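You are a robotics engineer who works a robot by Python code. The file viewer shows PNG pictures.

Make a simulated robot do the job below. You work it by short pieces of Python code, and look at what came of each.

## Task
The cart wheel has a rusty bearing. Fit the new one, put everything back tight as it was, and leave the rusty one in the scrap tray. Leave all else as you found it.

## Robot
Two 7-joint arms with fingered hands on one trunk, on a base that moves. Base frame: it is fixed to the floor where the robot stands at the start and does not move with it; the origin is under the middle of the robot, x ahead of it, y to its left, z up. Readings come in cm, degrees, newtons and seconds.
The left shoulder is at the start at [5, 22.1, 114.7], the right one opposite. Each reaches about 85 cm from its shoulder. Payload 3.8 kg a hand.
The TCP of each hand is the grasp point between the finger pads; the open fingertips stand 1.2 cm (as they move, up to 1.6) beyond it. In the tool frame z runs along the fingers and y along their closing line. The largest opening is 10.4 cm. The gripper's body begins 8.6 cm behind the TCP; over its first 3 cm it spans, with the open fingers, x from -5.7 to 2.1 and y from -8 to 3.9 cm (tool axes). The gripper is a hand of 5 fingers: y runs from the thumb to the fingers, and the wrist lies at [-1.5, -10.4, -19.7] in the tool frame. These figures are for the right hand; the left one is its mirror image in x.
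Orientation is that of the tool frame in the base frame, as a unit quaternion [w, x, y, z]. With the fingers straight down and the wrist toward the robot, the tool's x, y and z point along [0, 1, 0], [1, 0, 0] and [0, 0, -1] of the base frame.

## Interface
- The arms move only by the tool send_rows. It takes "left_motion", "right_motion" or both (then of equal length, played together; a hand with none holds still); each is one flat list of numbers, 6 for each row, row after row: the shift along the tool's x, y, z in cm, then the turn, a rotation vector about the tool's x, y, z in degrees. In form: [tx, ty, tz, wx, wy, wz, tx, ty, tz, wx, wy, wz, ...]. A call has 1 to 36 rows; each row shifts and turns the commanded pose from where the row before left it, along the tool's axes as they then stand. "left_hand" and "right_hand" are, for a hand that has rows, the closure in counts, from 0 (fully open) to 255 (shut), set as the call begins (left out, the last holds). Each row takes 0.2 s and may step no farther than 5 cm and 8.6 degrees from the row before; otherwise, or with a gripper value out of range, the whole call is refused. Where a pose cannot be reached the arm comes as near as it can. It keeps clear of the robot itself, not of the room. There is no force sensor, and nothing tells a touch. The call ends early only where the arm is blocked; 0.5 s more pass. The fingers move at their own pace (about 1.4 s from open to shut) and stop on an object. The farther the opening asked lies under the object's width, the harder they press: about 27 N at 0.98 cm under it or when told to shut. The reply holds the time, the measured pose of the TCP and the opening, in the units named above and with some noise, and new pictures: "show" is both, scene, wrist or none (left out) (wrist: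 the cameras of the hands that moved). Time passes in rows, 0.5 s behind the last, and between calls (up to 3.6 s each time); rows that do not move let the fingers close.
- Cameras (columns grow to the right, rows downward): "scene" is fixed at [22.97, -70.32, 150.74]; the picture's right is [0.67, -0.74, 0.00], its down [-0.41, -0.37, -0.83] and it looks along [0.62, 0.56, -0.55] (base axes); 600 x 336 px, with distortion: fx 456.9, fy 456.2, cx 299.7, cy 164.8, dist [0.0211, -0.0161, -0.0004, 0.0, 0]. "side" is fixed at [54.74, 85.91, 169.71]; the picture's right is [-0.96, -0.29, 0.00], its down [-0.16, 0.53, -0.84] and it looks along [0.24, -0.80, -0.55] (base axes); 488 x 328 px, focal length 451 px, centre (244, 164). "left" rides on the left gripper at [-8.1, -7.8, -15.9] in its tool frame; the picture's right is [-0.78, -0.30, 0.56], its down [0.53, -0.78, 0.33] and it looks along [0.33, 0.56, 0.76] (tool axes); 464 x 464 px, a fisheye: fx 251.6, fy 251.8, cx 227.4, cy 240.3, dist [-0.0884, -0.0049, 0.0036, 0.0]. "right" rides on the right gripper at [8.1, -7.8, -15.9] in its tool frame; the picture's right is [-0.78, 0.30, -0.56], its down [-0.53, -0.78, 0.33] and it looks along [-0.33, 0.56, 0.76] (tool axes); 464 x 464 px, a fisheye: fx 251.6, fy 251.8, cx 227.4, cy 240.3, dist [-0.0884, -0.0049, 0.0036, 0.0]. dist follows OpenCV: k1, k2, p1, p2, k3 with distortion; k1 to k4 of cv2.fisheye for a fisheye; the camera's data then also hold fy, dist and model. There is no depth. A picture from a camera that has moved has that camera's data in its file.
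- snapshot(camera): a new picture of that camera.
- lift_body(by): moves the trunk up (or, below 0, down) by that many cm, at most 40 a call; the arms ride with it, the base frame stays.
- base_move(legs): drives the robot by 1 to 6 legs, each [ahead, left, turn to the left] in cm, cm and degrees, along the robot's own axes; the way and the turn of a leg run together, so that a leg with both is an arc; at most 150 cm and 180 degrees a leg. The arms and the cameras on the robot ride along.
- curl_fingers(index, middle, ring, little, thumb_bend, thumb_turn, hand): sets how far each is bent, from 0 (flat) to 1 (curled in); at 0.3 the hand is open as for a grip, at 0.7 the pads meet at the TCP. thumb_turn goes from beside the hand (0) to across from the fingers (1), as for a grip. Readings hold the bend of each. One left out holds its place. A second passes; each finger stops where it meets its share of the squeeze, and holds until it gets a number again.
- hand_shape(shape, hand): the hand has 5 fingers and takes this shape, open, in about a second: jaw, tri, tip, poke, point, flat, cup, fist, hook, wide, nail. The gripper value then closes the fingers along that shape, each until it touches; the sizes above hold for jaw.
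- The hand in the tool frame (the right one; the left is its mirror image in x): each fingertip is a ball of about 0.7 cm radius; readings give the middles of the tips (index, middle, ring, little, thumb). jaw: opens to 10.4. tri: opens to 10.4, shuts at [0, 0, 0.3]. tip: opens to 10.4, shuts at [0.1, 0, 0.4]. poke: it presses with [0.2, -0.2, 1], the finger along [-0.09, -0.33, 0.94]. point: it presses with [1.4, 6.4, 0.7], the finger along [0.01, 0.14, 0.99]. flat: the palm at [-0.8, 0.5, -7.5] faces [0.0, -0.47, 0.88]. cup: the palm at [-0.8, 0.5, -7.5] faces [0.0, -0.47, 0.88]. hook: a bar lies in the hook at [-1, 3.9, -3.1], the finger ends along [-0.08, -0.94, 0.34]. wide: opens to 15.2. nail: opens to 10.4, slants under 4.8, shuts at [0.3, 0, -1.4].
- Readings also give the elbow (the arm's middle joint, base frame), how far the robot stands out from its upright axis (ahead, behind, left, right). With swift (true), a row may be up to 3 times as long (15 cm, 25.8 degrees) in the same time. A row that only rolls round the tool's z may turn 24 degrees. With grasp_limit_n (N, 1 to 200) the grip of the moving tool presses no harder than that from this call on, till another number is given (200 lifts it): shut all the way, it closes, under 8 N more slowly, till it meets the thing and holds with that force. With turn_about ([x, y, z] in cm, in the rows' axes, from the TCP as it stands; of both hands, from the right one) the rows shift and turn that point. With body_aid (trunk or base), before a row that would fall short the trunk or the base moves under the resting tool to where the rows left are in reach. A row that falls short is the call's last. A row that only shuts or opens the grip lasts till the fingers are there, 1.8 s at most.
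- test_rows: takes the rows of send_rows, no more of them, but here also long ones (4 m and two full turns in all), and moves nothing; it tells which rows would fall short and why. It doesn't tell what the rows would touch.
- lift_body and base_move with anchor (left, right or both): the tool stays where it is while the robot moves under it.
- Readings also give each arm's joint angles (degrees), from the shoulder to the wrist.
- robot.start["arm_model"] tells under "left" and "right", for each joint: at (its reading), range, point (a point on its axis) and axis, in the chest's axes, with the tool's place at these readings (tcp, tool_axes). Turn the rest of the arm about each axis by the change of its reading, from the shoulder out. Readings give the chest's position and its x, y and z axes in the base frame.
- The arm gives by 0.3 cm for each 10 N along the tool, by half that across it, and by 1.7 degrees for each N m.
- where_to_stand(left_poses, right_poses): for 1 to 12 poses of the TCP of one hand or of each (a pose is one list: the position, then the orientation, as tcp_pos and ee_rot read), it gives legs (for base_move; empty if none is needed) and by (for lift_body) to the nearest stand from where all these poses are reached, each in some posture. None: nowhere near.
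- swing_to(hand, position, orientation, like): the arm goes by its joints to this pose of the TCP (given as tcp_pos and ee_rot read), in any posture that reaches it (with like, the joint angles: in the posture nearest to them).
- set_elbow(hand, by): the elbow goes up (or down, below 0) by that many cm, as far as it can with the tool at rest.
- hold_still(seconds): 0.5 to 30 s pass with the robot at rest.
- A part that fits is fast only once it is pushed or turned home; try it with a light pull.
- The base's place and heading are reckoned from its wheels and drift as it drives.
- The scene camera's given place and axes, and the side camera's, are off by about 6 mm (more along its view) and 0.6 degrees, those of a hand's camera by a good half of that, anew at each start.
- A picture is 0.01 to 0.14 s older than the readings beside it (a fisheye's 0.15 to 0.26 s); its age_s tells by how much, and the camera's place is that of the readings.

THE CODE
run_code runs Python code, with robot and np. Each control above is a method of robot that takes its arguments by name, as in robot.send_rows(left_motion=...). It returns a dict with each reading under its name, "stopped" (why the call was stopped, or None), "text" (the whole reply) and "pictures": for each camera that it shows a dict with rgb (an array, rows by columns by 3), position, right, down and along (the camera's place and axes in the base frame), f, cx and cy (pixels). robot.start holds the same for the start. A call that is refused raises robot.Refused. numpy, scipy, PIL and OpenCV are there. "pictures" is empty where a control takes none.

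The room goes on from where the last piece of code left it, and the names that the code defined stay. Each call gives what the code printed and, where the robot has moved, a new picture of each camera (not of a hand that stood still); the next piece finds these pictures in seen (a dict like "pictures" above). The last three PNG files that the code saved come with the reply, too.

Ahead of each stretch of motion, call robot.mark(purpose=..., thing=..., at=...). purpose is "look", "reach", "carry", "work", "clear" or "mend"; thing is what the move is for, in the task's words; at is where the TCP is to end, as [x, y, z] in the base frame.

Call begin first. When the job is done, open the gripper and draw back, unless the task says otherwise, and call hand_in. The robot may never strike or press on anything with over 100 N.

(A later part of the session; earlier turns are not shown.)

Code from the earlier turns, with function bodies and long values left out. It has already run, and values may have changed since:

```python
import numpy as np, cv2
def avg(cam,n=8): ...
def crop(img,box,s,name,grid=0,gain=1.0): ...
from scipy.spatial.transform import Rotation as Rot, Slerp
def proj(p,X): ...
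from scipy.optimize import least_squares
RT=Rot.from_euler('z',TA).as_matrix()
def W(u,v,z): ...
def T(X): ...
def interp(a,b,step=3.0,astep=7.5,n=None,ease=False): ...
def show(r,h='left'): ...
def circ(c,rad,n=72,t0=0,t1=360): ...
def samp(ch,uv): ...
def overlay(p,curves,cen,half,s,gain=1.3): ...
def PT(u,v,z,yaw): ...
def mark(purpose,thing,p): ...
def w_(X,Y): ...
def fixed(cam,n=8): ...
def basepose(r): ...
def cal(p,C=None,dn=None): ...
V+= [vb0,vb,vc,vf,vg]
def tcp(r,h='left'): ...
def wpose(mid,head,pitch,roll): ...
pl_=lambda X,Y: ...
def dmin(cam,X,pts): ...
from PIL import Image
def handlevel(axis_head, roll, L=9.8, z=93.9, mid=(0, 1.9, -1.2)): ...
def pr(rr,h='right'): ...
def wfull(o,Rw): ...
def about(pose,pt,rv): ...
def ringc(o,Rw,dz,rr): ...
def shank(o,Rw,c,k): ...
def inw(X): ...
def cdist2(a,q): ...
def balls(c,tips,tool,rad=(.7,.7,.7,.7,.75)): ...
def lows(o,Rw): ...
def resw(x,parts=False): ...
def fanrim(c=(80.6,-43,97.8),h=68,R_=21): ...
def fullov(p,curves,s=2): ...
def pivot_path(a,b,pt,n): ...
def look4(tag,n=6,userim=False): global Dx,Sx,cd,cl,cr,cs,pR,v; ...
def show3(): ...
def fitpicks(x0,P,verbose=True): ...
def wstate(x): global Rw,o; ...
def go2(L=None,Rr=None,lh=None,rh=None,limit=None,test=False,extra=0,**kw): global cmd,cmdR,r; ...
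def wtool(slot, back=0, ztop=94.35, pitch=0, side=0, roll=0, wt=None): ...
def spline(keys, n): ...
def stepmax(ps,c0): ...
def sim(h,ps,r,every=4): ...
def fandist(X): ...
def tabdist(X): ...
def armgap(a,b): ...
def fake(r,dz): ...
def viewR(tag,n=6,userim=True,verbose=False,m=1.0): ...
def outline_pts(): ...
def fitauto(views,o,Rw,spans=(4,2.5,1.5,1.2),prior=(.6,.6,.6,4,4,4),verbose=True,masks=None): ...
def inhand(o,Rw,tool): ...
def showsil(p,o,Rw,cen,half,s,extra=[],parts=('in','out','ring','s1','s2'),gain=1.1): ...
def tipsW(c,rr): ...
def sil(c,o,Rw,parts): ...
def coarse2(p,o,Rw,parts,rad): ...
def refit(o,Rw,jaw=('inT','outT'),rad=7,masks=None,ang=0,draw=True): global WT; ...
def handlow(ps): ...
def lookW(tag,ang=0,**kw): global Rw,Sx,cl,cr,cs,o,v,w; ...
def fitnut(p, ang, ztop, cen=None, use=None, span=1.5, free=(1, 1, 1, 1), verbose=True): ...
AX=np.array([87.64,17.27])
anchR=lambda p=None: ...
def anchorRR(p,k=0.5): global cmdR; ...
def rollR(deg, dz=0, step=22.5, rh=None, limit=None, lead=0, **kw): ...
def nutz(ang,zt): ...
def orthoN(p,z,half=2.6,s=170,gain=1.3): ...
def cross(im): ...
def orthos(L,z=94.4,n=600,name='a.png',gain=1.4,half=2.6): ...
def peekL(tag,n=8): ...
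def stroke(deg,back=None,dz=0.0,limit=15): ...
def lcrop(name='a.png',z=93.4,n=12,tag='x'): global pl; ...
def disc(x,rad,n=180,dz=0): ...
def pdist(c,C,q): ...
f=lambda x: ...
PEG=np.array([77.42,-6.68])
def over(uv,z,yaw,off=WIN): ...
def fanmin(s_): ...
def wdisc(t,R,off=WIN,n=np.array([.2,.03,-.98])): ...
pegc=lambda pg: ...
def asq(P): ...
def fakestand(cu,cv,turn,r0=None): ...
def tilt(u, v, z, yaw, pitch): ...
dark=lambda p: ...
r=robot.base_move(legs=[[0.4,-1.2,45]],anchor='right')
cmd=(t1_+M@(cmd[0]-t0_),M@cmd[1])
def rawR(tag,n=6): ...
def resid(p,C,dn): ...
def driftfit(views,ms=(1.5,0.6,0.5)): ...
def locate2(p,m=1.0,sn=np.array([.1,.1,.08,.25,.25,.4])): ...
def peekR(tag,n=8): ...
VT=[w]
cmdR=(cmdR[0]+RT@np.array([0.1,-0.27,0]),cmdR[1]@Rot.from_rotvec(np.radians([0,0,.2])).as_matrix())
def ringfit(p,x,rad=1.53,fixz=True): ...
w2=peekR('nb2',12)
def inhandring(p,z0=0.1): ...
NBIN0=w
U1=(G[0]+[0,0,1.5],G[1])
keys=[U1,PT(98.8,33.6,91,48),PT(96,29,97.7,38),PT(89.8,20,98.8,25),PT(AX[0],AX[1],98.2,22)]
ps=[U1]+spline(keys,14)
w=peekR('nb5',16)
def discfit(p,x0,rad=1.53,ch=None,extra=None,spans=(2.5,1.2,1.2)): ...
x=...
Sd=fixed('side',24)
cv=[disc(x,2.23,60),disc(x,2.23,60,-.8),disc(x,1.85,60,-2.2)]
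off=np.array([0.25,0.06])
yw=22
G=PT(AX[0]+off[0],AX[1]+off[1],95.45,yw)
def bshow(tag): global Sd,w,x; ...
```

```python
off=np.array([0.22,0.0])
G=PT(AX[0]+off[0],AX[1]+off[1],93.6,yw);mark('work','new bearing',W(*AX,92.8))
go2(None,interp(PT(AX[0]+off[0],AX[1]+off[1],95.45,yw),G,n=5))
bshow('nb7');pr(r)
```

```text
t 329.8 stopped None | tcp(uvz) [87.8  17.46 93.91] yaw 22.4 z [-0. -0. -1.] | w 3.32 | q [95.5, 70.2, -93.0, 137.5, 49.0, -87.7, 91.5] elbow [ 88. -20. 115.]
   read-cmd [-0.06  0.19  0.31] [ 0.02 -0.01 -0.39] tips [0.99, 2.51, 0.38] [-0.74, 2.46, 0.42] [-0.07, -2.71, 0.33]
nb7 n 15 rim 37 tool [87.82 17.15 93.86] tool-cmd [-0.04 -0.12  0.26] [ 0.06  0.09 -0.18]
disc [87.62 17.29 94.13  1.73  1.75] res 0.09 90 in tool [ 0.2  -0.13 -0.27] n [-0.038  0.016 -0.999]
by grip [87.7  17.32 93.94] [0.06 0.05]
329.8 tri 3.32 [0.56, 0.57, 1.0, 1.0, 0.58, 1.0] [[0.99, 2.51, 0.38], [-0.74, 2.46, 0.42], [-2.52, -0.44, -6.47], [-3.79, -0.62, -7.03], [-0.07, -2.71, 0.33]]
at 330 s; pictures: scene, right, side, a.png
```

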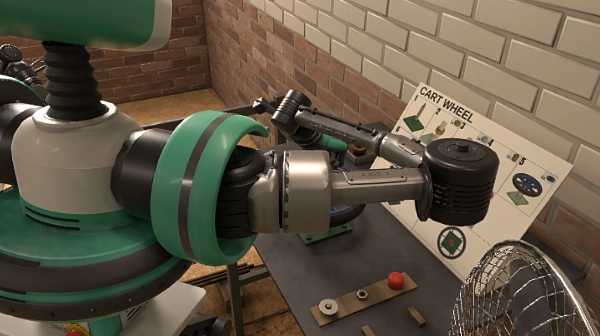

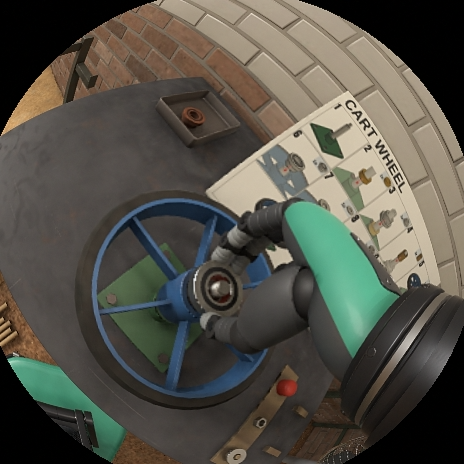

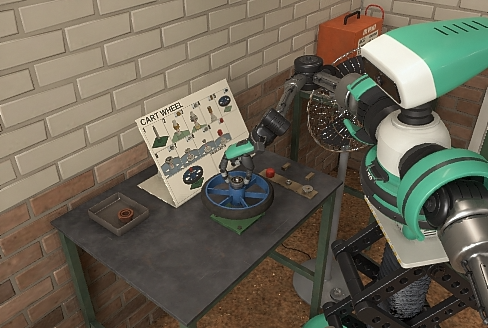

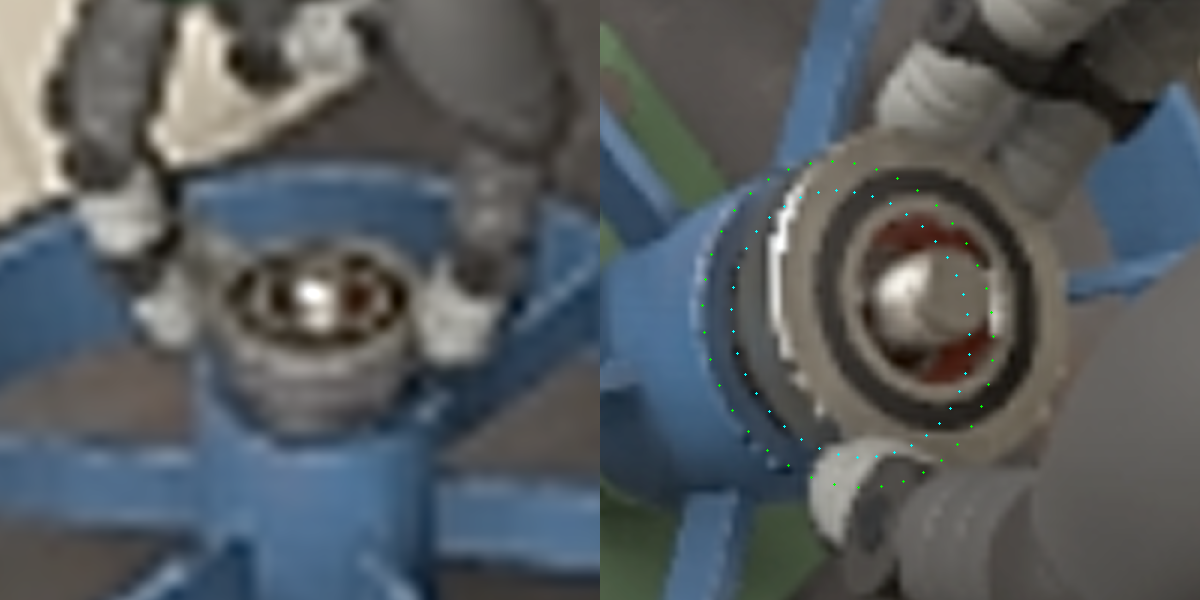

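```python
xo=discfit(V[69],[*AX,92.95,.1,.1])
G=PT(AX[0]+0.19,AX[1]-0.02,92.25,yw)
go2(None,interp(cmdR,G,n=5))
bshow('nb8');pr(r)
```

```text
disc [87.52 17.34 93.21  0.73  0.21] res 0.09 81 in tool [-0.1   0.09  2.5 ] n [-0.013 -0.003 -1.   ]
t 331.3 stopped None | tcp(uvz) [87.67 17.52 92.96] yaw 22.4 z [ 0.006  0.004 -1.   ] | w 3.36 | q [94.0, 70.1, -93.7, 137.4, 46.7, -86.8, 92.3] elbow [ 88. -20. 115.]
   read-cmd [-0.16  0.27  0.71] [-0.38  0.08 -0.39] tips [0.91, 2.42, 0.37] [-0.94, 2.3, 0.3] [-0.12, -2.7, 0.3]
nb8 n 16 rim 43 tool [87.79 17.14 92.9 ] tool-cmd [-0.04 -0.11  0.65] [-0.29  0.19 -0.09]
disc [87.59 17.31 93.17  0.67 -0.31] res 0.1 82 in tool [ 0.24 -0.11 -0.26] n [-0.005 -0.004 -1.   ]
by grip [87.67 17.31 92.98] [0.03 0.04]
331.3 tri 3.36 [0.56, 0.57, 1.0, 1.0, 0.55, 1.0] [[0.91, 2.42, 0.37], [-0.94, 2.3, 0.3], [-2.52, -0.44, -6.47], [-3.79, -0.62, -7.03], [-0.12, -2.7, 0.3]]
at 331 s; pictures: scene, right, side, a.png
```

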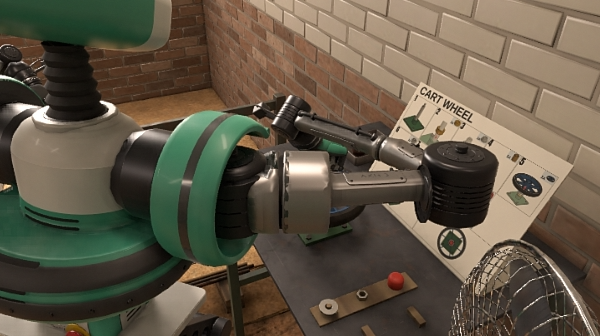

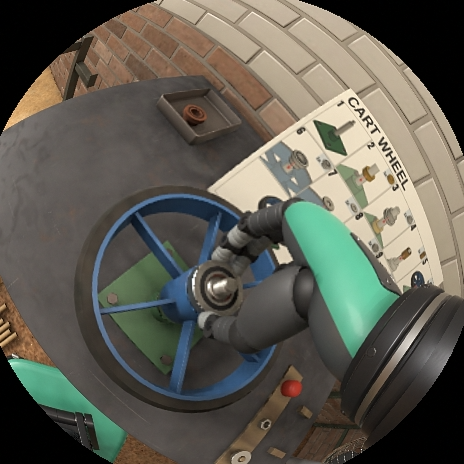

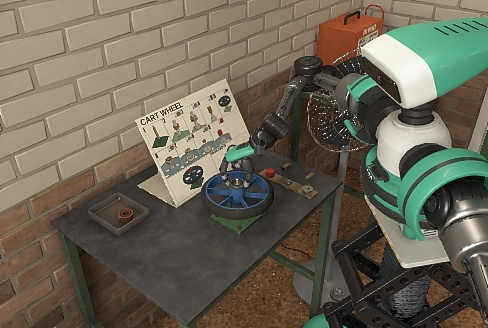

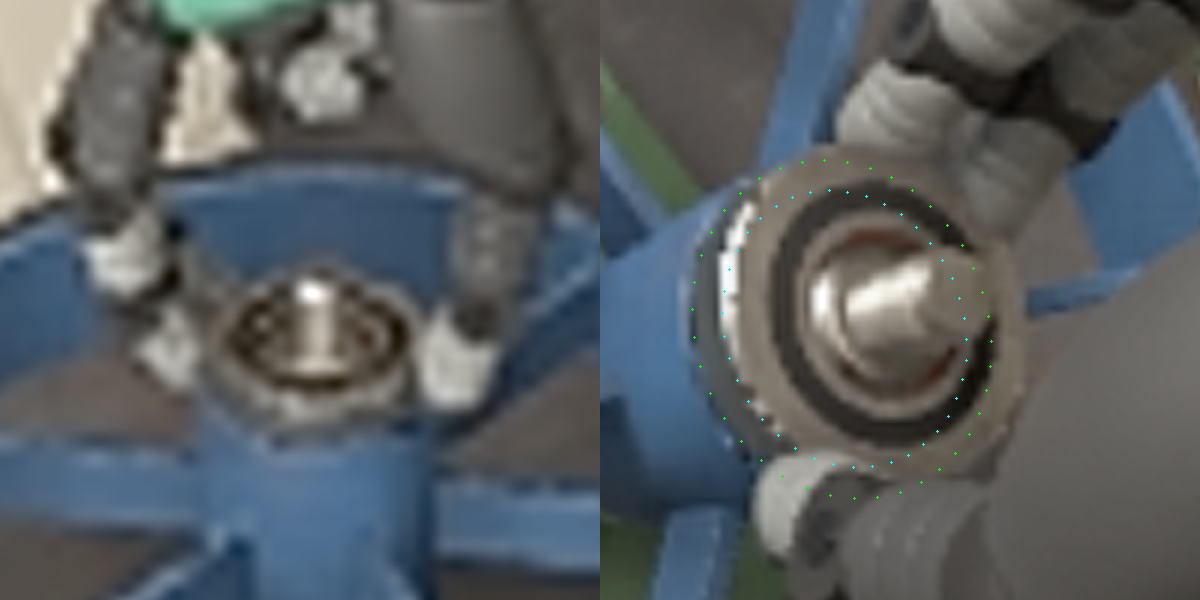

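```python
G=PT(AX[0]+0.19,AX[1]-0.02,91.95,yw)
go2(None,[G,G]);bshow('nb9');NB9=w
G2=PT(AX[0]+0.19,AX[1]-0.02,93.0,yw)
go2(None,interp(G,G2,n=3));bshow('nb10');pr(r)
orthos([NB9,w],92.15,n=600,name='b.png',half=3.4)
```

```text
t 332.2 stopped None | tcp(uvz) [87.78 17.41 92.94] yaw 22.3 z [ 0.01   0.009 -1.   ] | w 3.4 | q [93.7, 70.0, -93.8, 137.4, 46.3, -86.9, 92.6] elbow [ 89. -20. 115.]
   read-cmd [-0.05  0.16  0.99] [-0.71  0.24 -0.31] tips [0.91, 2.42, 0.37] [-0.94, 2.3, 0.3] [-0.12, -2.7, 0.3]
nb9 n 16 rim 43 tool [87.78 17.17 92.84] tool-cmd [-0.05 -0.08  0.89] [-0.47  0.26 -0.04]
disc [8.758e+01 1.730e+01 9.318e+01 1.000e-01 9.000e-02] res 0.1 82 in tool [ 0.21 -0.13 -0.34] n [ 0.002  0.009 -1.   ]
by grip [87.67 17.34 92.92] [0.03 0.07]
t 333.3 stopped None | tcp(uvz) [87.79 17.44 93.15] yaw 22.4 z [ 0.002  0.001 -1.   ] | w 3.32 | q [94.1, 70.0, -93.1, 137.5, 47.5, -87.5, 92.1] elbow [ 88. -20. 115.]
   read-cmd [-0.04  0.19  0.15] [-0.14 -0.   -0.39] tips [0.91, 2.42, 0.37] [-0.82, 2.38, 0.31] [0.07, -2.71, 0.3]
nb10 n 16 rim 41 tool [87.75 17.15 93.07] tool-cmd [-0.08 -0.1   0.07] [ 0.06  0.07 -0.07]
disc [87.56 17.32 93.27 -0.19  0.18] res 0.09 82 in tool [ 0.23 -0.11 -0.2 ] n [ 0.003  0.003 -1.   ]
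by grip [87.64 17.32 93.15] [0.   0.05]
333.3 tri 3.32 [0.56, 0.57, 1.0, 1.0, 0.55, 1.0] [[0.91, 2.42, 0.37], [-0.82, 2.38, 0.31], [-2.52, -0.44, -6.47], [-3.79, -0.62, -7.03], [0.07, -2.71, 0.3]]
at 333 s; pictures: scene, side, a.png, b.png
```

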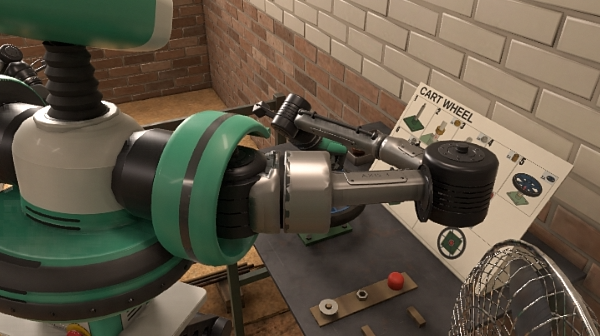

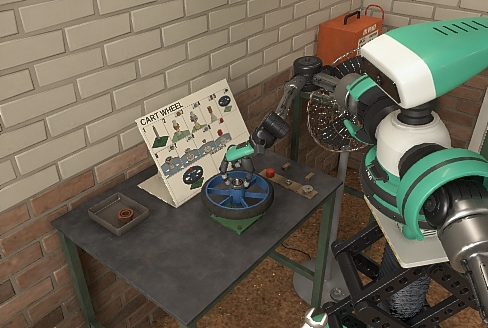

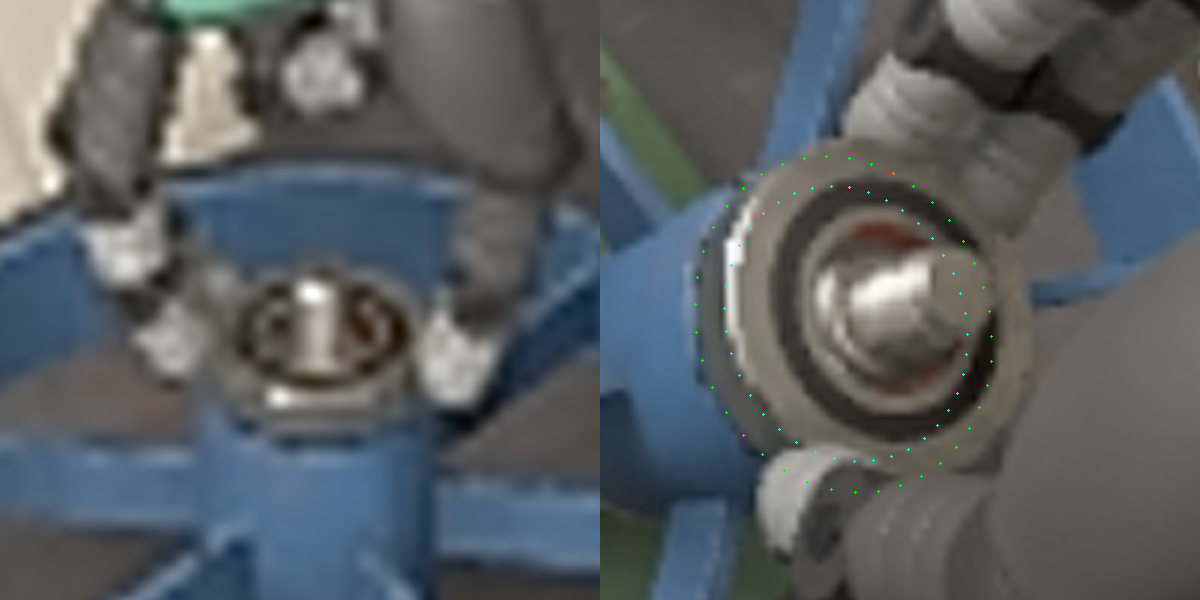

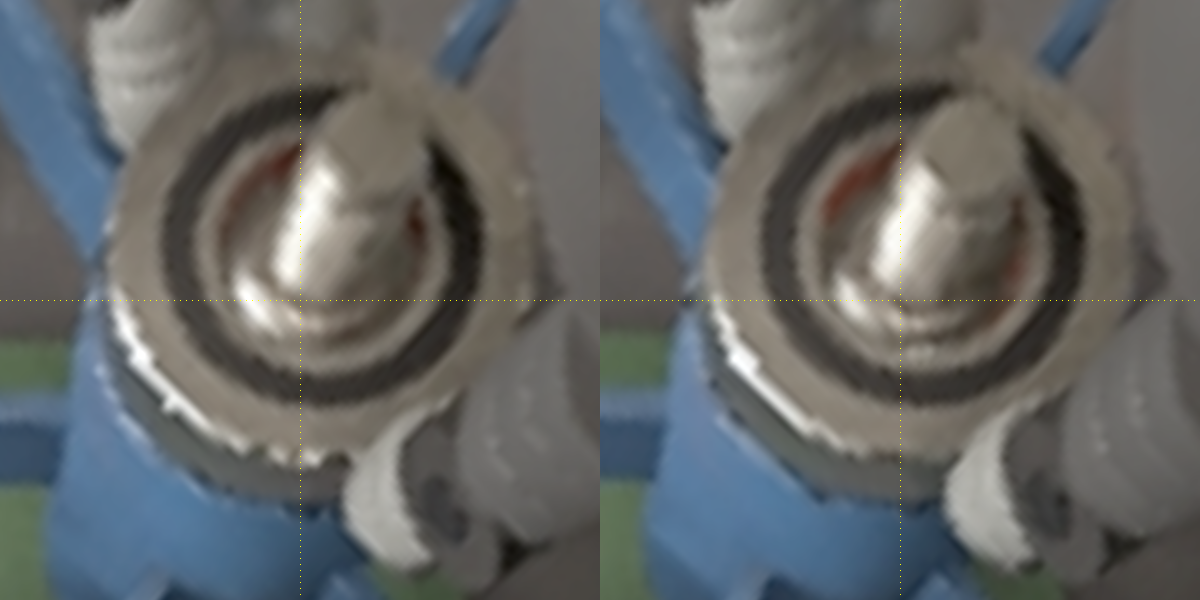

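```python
NB10=w
G3=PT(AX[0]+0.19,AX[1]-0.02,93.2,yw)
go2(None,[G3]);bshow('nb11');pr(r)
orthos([NB9,w],92.15,n=600,name='b.png',half=3.4)
```

```text
t 334.0 stopped None | tcp(uvz) [87.73 17.44 93.49] yaw 22.4 z [ 0.002  0.001 -1.   ] | w 3.32 | q [94.2, 70.1, -92.9, 137.6, 47.9, -87.6, 91.9] elbow [ 89. -20. 115.]
   read-cmd [-0.1   0.19  0.29] [-0.14 -0.   -0.39] tips [0.91, 2.42, 0.37] [-0.82, 2.38, 0.31] [0.07, -2.71, 0.3]
nb11 n 16 rim 42 tool [87.76 17.12 93.31] tool-cmd [-0.07 -0.13  0.11] [ 0.04  0.07 -0.08]
disc [87.57 17.32 93.48 -0.43 -0.55] res 0.1 90 in tool [ 0.26 -0.1  -0.16] n [ 0.012 -0.007 -1.   ]
by grip [87.65 17.29 93.39] [0.01 0.02]
334.0 tri 3.32 [0.56, 0.57, 1.0, 1.0, 0.55, 1.0] [[0.91, 2.42, 0.37], [-0.82, 2.38, 0.31], [-2.52, -0.44, -6.47], [-3.79, -0.62, -7.03], [0.07, -2.71, 0.3]]
at 334 s; pictures: scene, side, a.png, b.png
```

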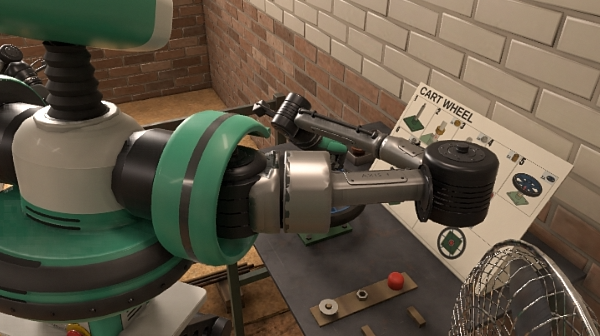

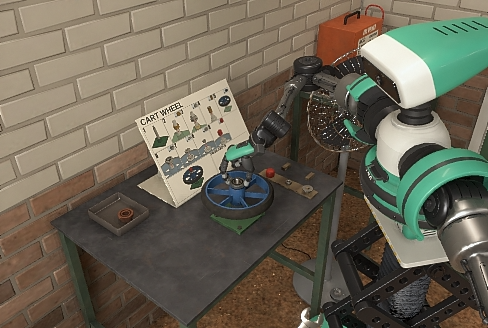

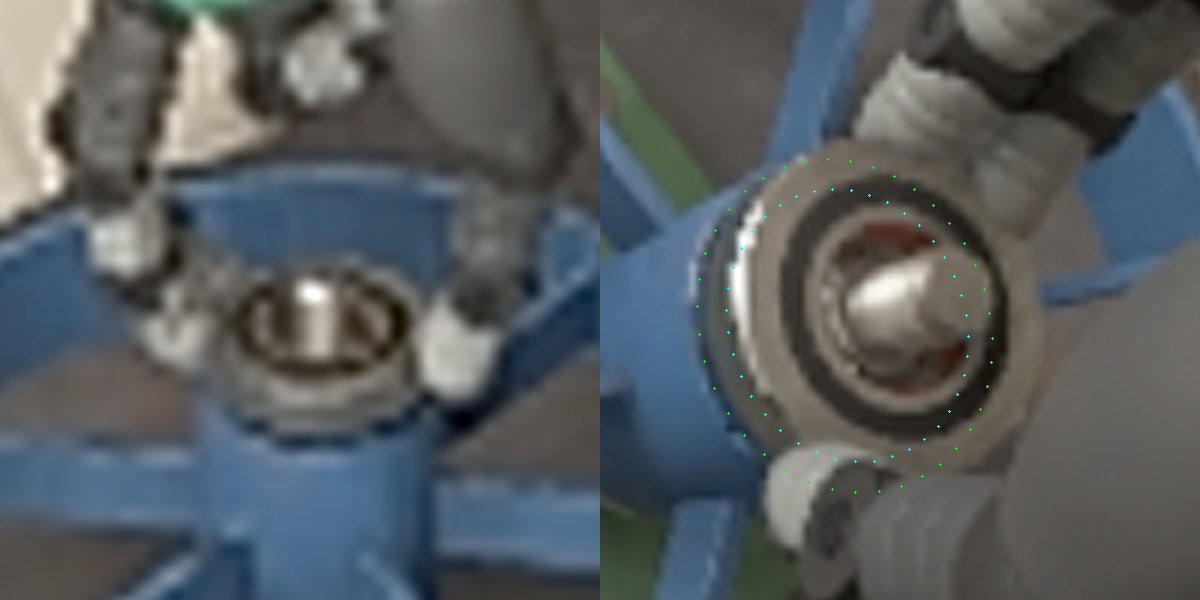

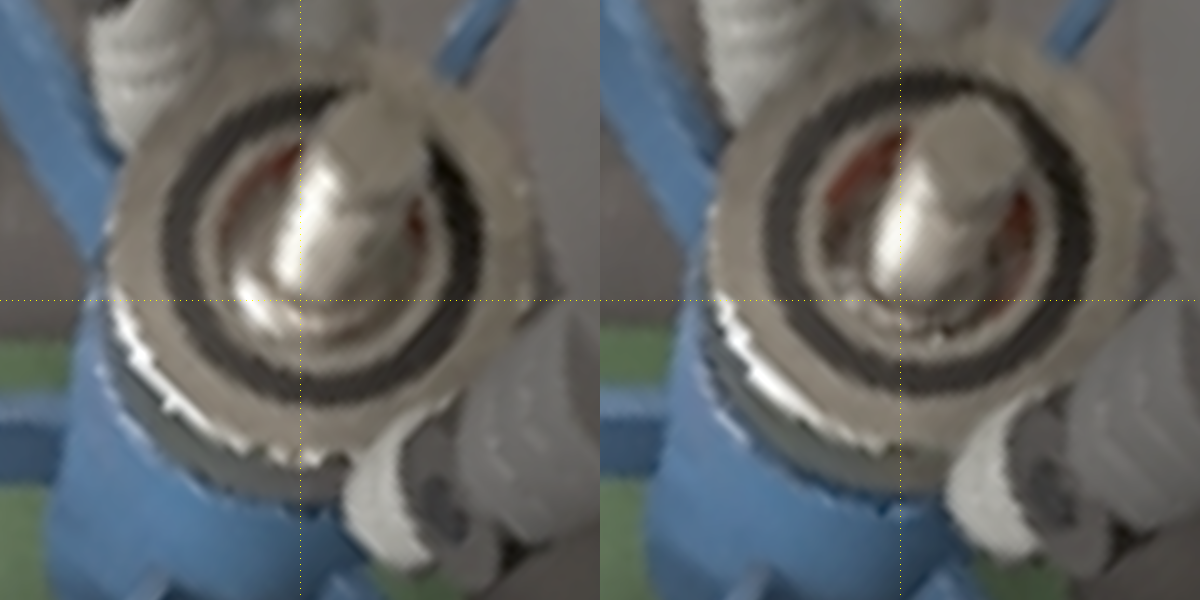

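```python
U1=PT(AX[0]+0.21,AX[1]+0.0,94.8,yw);G=PT(AX[0]+0.19,AX[1]-0.02,91.65,yw);M_=PT(AX[0]+0.2,AX[1]-0.01,92.8,yw)
mark('work','new bearing',W(*AX,92.85))
go2(None,interp(cmdR,U1,n=3)+[U1]+interp(U1,M_,n=4)+interp(M_,G,n=4)+[G])
bshow('nb12');pr(r)
orthos([NB9,w],92.15,n=600,name='b.png',half=3.4)
```

```text
t 337.0 stopped None | tcp(uvz) [87.69 17.55 92.78] yaw 22.4 z [ 0.012  0.01  -1.   ] | w 3.37 | q [95.7, 70.0, -95.7, 137.5, 46.3, -86.5, 93.2] elbow [ 88. -20. 115.]
   read-cmd [-0.14  0.3   1.13] [-0.87  0.24 -0.39] tips [0.91, 2.42, 0.37] [-0.92, 2.36, 0.3] [-0.02, -2.71, 0.26]
nb12 n 16 rim 44 tool [87.78 17.21 92.72] tool-cmd [-0.05 -0.04  1.07] [-0.77  0.34 -0.03]
disc [87.61 17.31 93.14 -0.2  -0.61] res 0.1 85 in tool [ 0.16 -0.11 -0.41] n [ 0.013  0.005 -1.   ]
by grip [87.67 17.38 92.81] [0.03 0.11]
337.0 tri 3.37 [0.56, 0.58, 1.0, 1.0, 0.55, 1.0] [[0.91, 2.42, 0.37], [-0.92, 2.36, 0.3], [-2.52, -0.44, -6.47], [-3.79, -0.62, -7.03], [-0.02, -2.71, 0.26]]
at 337 s; pictures: scene, right, side, a.png, b.png
```

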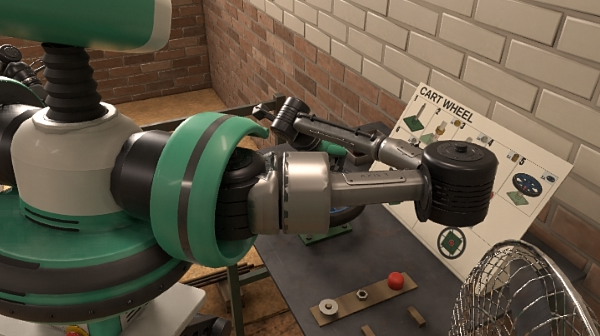

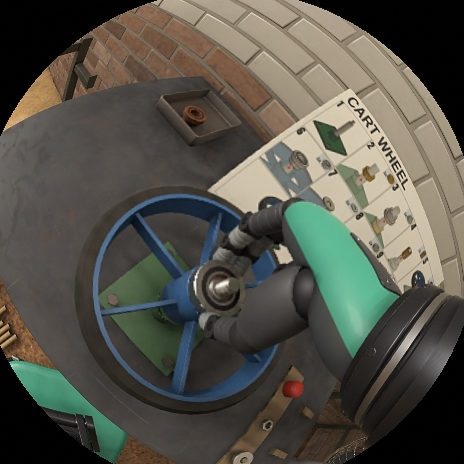

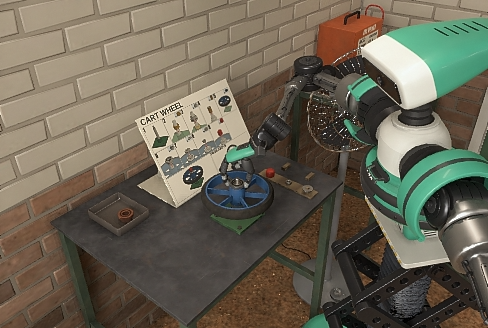

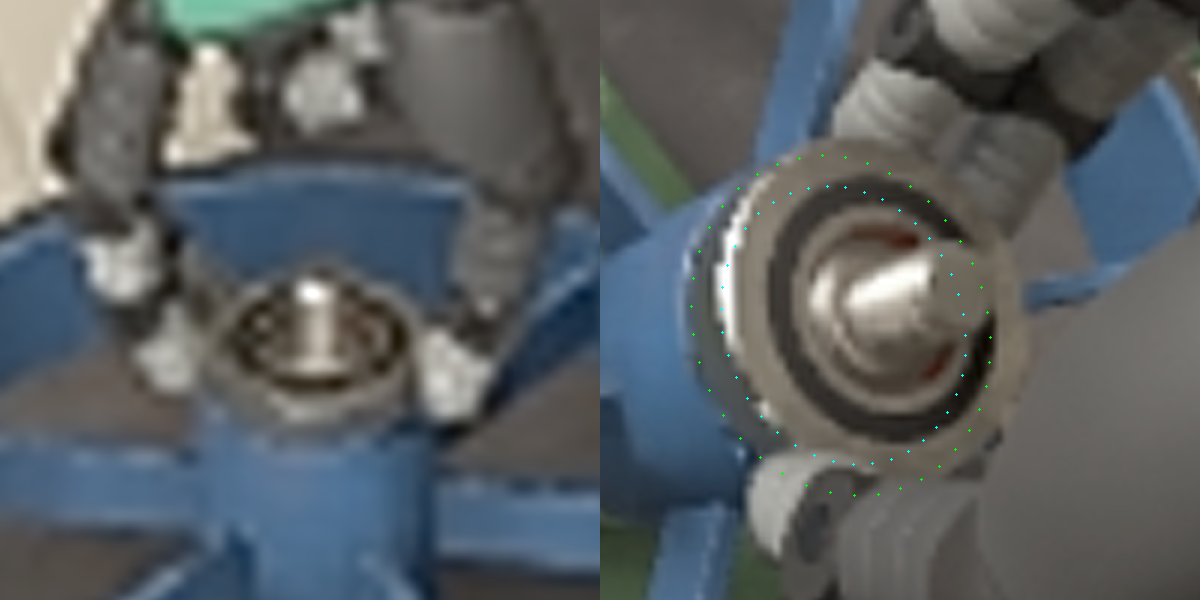

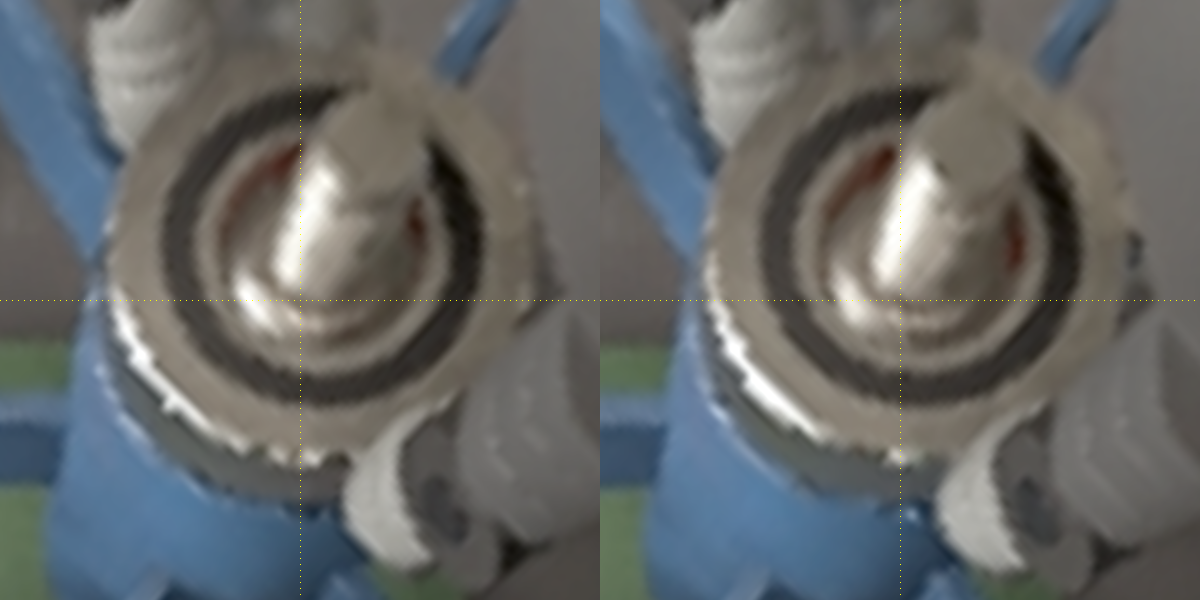

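```python
G=PT(AX[0]+0.19,AX[1]-0.02,92.4,yw);U1=PT(AX[0],AX[1]-0.5,97.5,yw)
mark('clear','new bearing',U1[0])
go2(None,[G])
go2(None,[G,G,G,(G[0]+[0,0,1],G[1]),(G[0]+[0,0,2.6],G[1])]+interp((G[0]+[0,0,2.6],G[1]),U1,n=2),rh=108)
w=peekR('nb13',12);x=discfit(w,[*AX,93.2,.1,.1]);orthos([V[69],w],92.15,n=600,name='b.png',half=3.4)
mark('reach','washer',W(*PEG,80.55))
R0_,t0_=basepose(r);r=robot.base_move(legs=[[-0.4,1.0,-44.8]],anchor='right');R1_,t1_=basepose(r);M=R1_@R0_.T
cmd=(t1_+M@(cmd[0]-t0_),M@cmd[1]);show(r,'left');show(r,'right');print(r['stopped'],'base',T(t1_).round(2),r['robot x, y, heading'],'L read-cmd',T(tcp(r)[0]-cmd[0]).round(2),'R',T(tcp(r,'right')[0]-cmdR[0]).round(2));pr(r);pr(r,'left')
```

```text
t 337.7 stopped None | tcp(uvz) [87.81 17.56 92.75] yaw 22.2 z [ 0.009  0.002 -1.   ] | w 3.34 | q [95.9, 69.8, -95.4, 137.5, 47.0, -86.9, 93.0] elbow [ 88. -19. 115.]
   read-cmd [-0.02  0.31  0.35] [-0.55 -0.08 -0.23] tips [1.01, 2.51, 0.42] [-0.92, 2.36, 0.3] [-0.12, -2.73, 0.33]
t 340.6 stopped None | tcp(uvz) [87.48 16.94 97.51] yaw 22.4 z [ 0.002 -0.001 -1.   ] | w 5.95 | q [100.0, 71.2, -89.5, 138.8, 55.7, -91.1, 89.3] elbow [ 88. -20. 116.]
   read-cmd [-0.16  0.17  0.01] [-0.06 -0.09 -0.39] tips [0.82, 3.74, 0.39] [-0.83, 3.71, 0.3] [-0.02, -3.8, 0.28]
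nb13 n 20 rim 44 tool [87.57 16.73 97.47] tool-cmd [-0.07 -0.04 -0.03] [-0.06  0.16 -0.18]
disc [87.62 17.29 93.22  0.12 -0.24] res 0.08 90 in tool [0.49 0.25 4.26] n [ 0.002 -0.004 -1.   ]
t 347.5 stopped None | tcp(uvz) [81.59 43.22 97.55] yaw 149.7 z [ 0.041 -0.989 -0.144] | w 0.0 | q [15.4, 78.0, -3.7, 82.4, 122.8, -102.7, 98.8] elbow [ 50.  54. 110.]
t 347.5 stopped None | tcp(uvz) [87.59 17.17 97.53] yaw 22.6 z [ 0.002 -0.001 -1.   ] | w 5.95 | q [100.1, 11.0, -89.9, 100.3, 57.7, -76.5, 71.2] elbow [ 75. -21. 117.]
None base [41.01  3.42  0.  ] [39.2, -12.53, -22.3] L read-cmd [-0.13 -0.16  0.05] R [-0.05  0.4   0.03]
347.5 tri 5.95 [0.47, 0.47, 0.95, 0.96, 0.48, 1.0] [[0.82, 3.74, 0.39], [-0.83, 3.71, 0.3], [-2.53, -0.73, -5.57], [-3.59, -0.75, -6.06], [-0.02, -3.8, 0.28]]
347.5 tri 0.0 [0.67, 0.71, 1.0, 1.0, 0.77, 1.0] [[-1.08, 0.59, 0.45], [1.06, 0.36, 0.15], [2.39, -0.44, -6.57], [3.62, -0.58, -7.01], [0.15, 0.42, -0.07]]
at 348 s; pictures: scene, right, left, side, b.png
```

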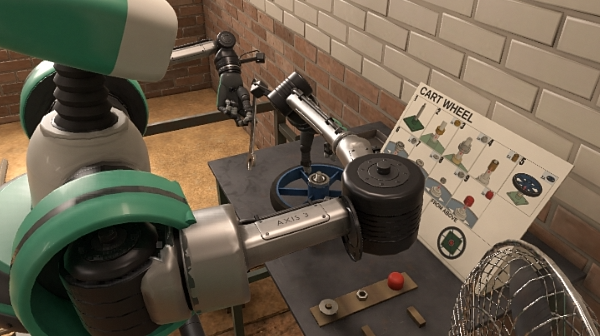

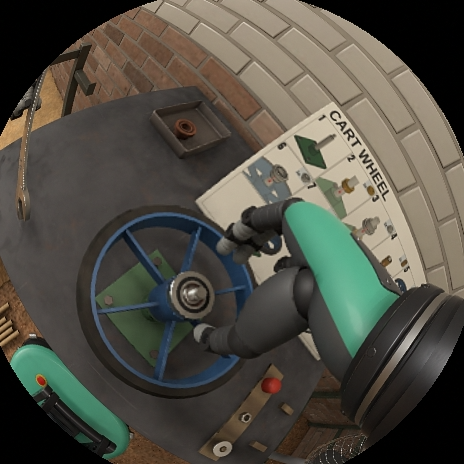

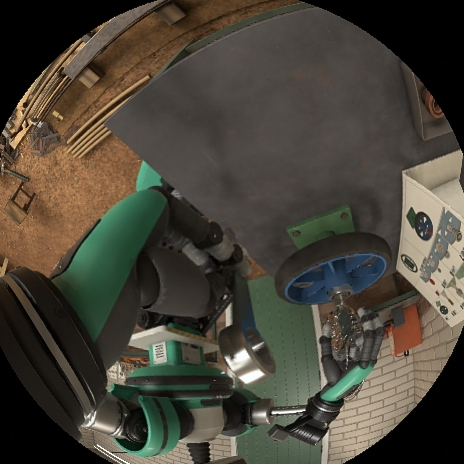

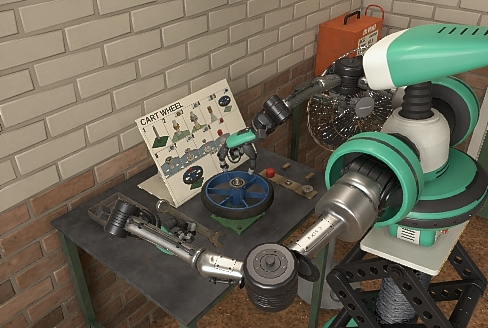

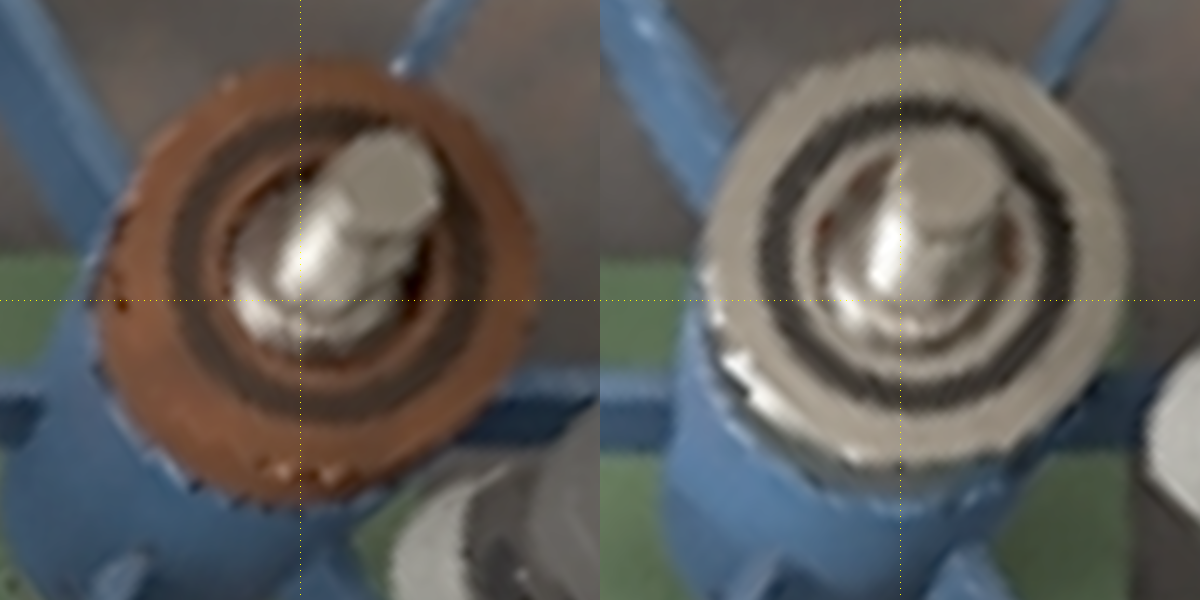

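```python
S=fixed('scene',10);Sd=fixed('side',10);pl=avg('left',8);w=avg('right',10)
crop(S['rgb'],(190,30,310,200),6,'a.png',grid=10,gain=1.3)
Image.fromarray(np.hstack([crop(w['rgb'],(0,50,110,250),4,None,grid=20,gain=1.3),crop(pl['rgb'],(130,200,330,400),4,None,grid=20,gain=1.3)])).save('b.png')
crop(Sd['rgb'],(110,170,260,280),7,'c.png',grid=10,gain=1.3)
```

```text
at 348 s; pictures: a.png, b.png, c.png
```

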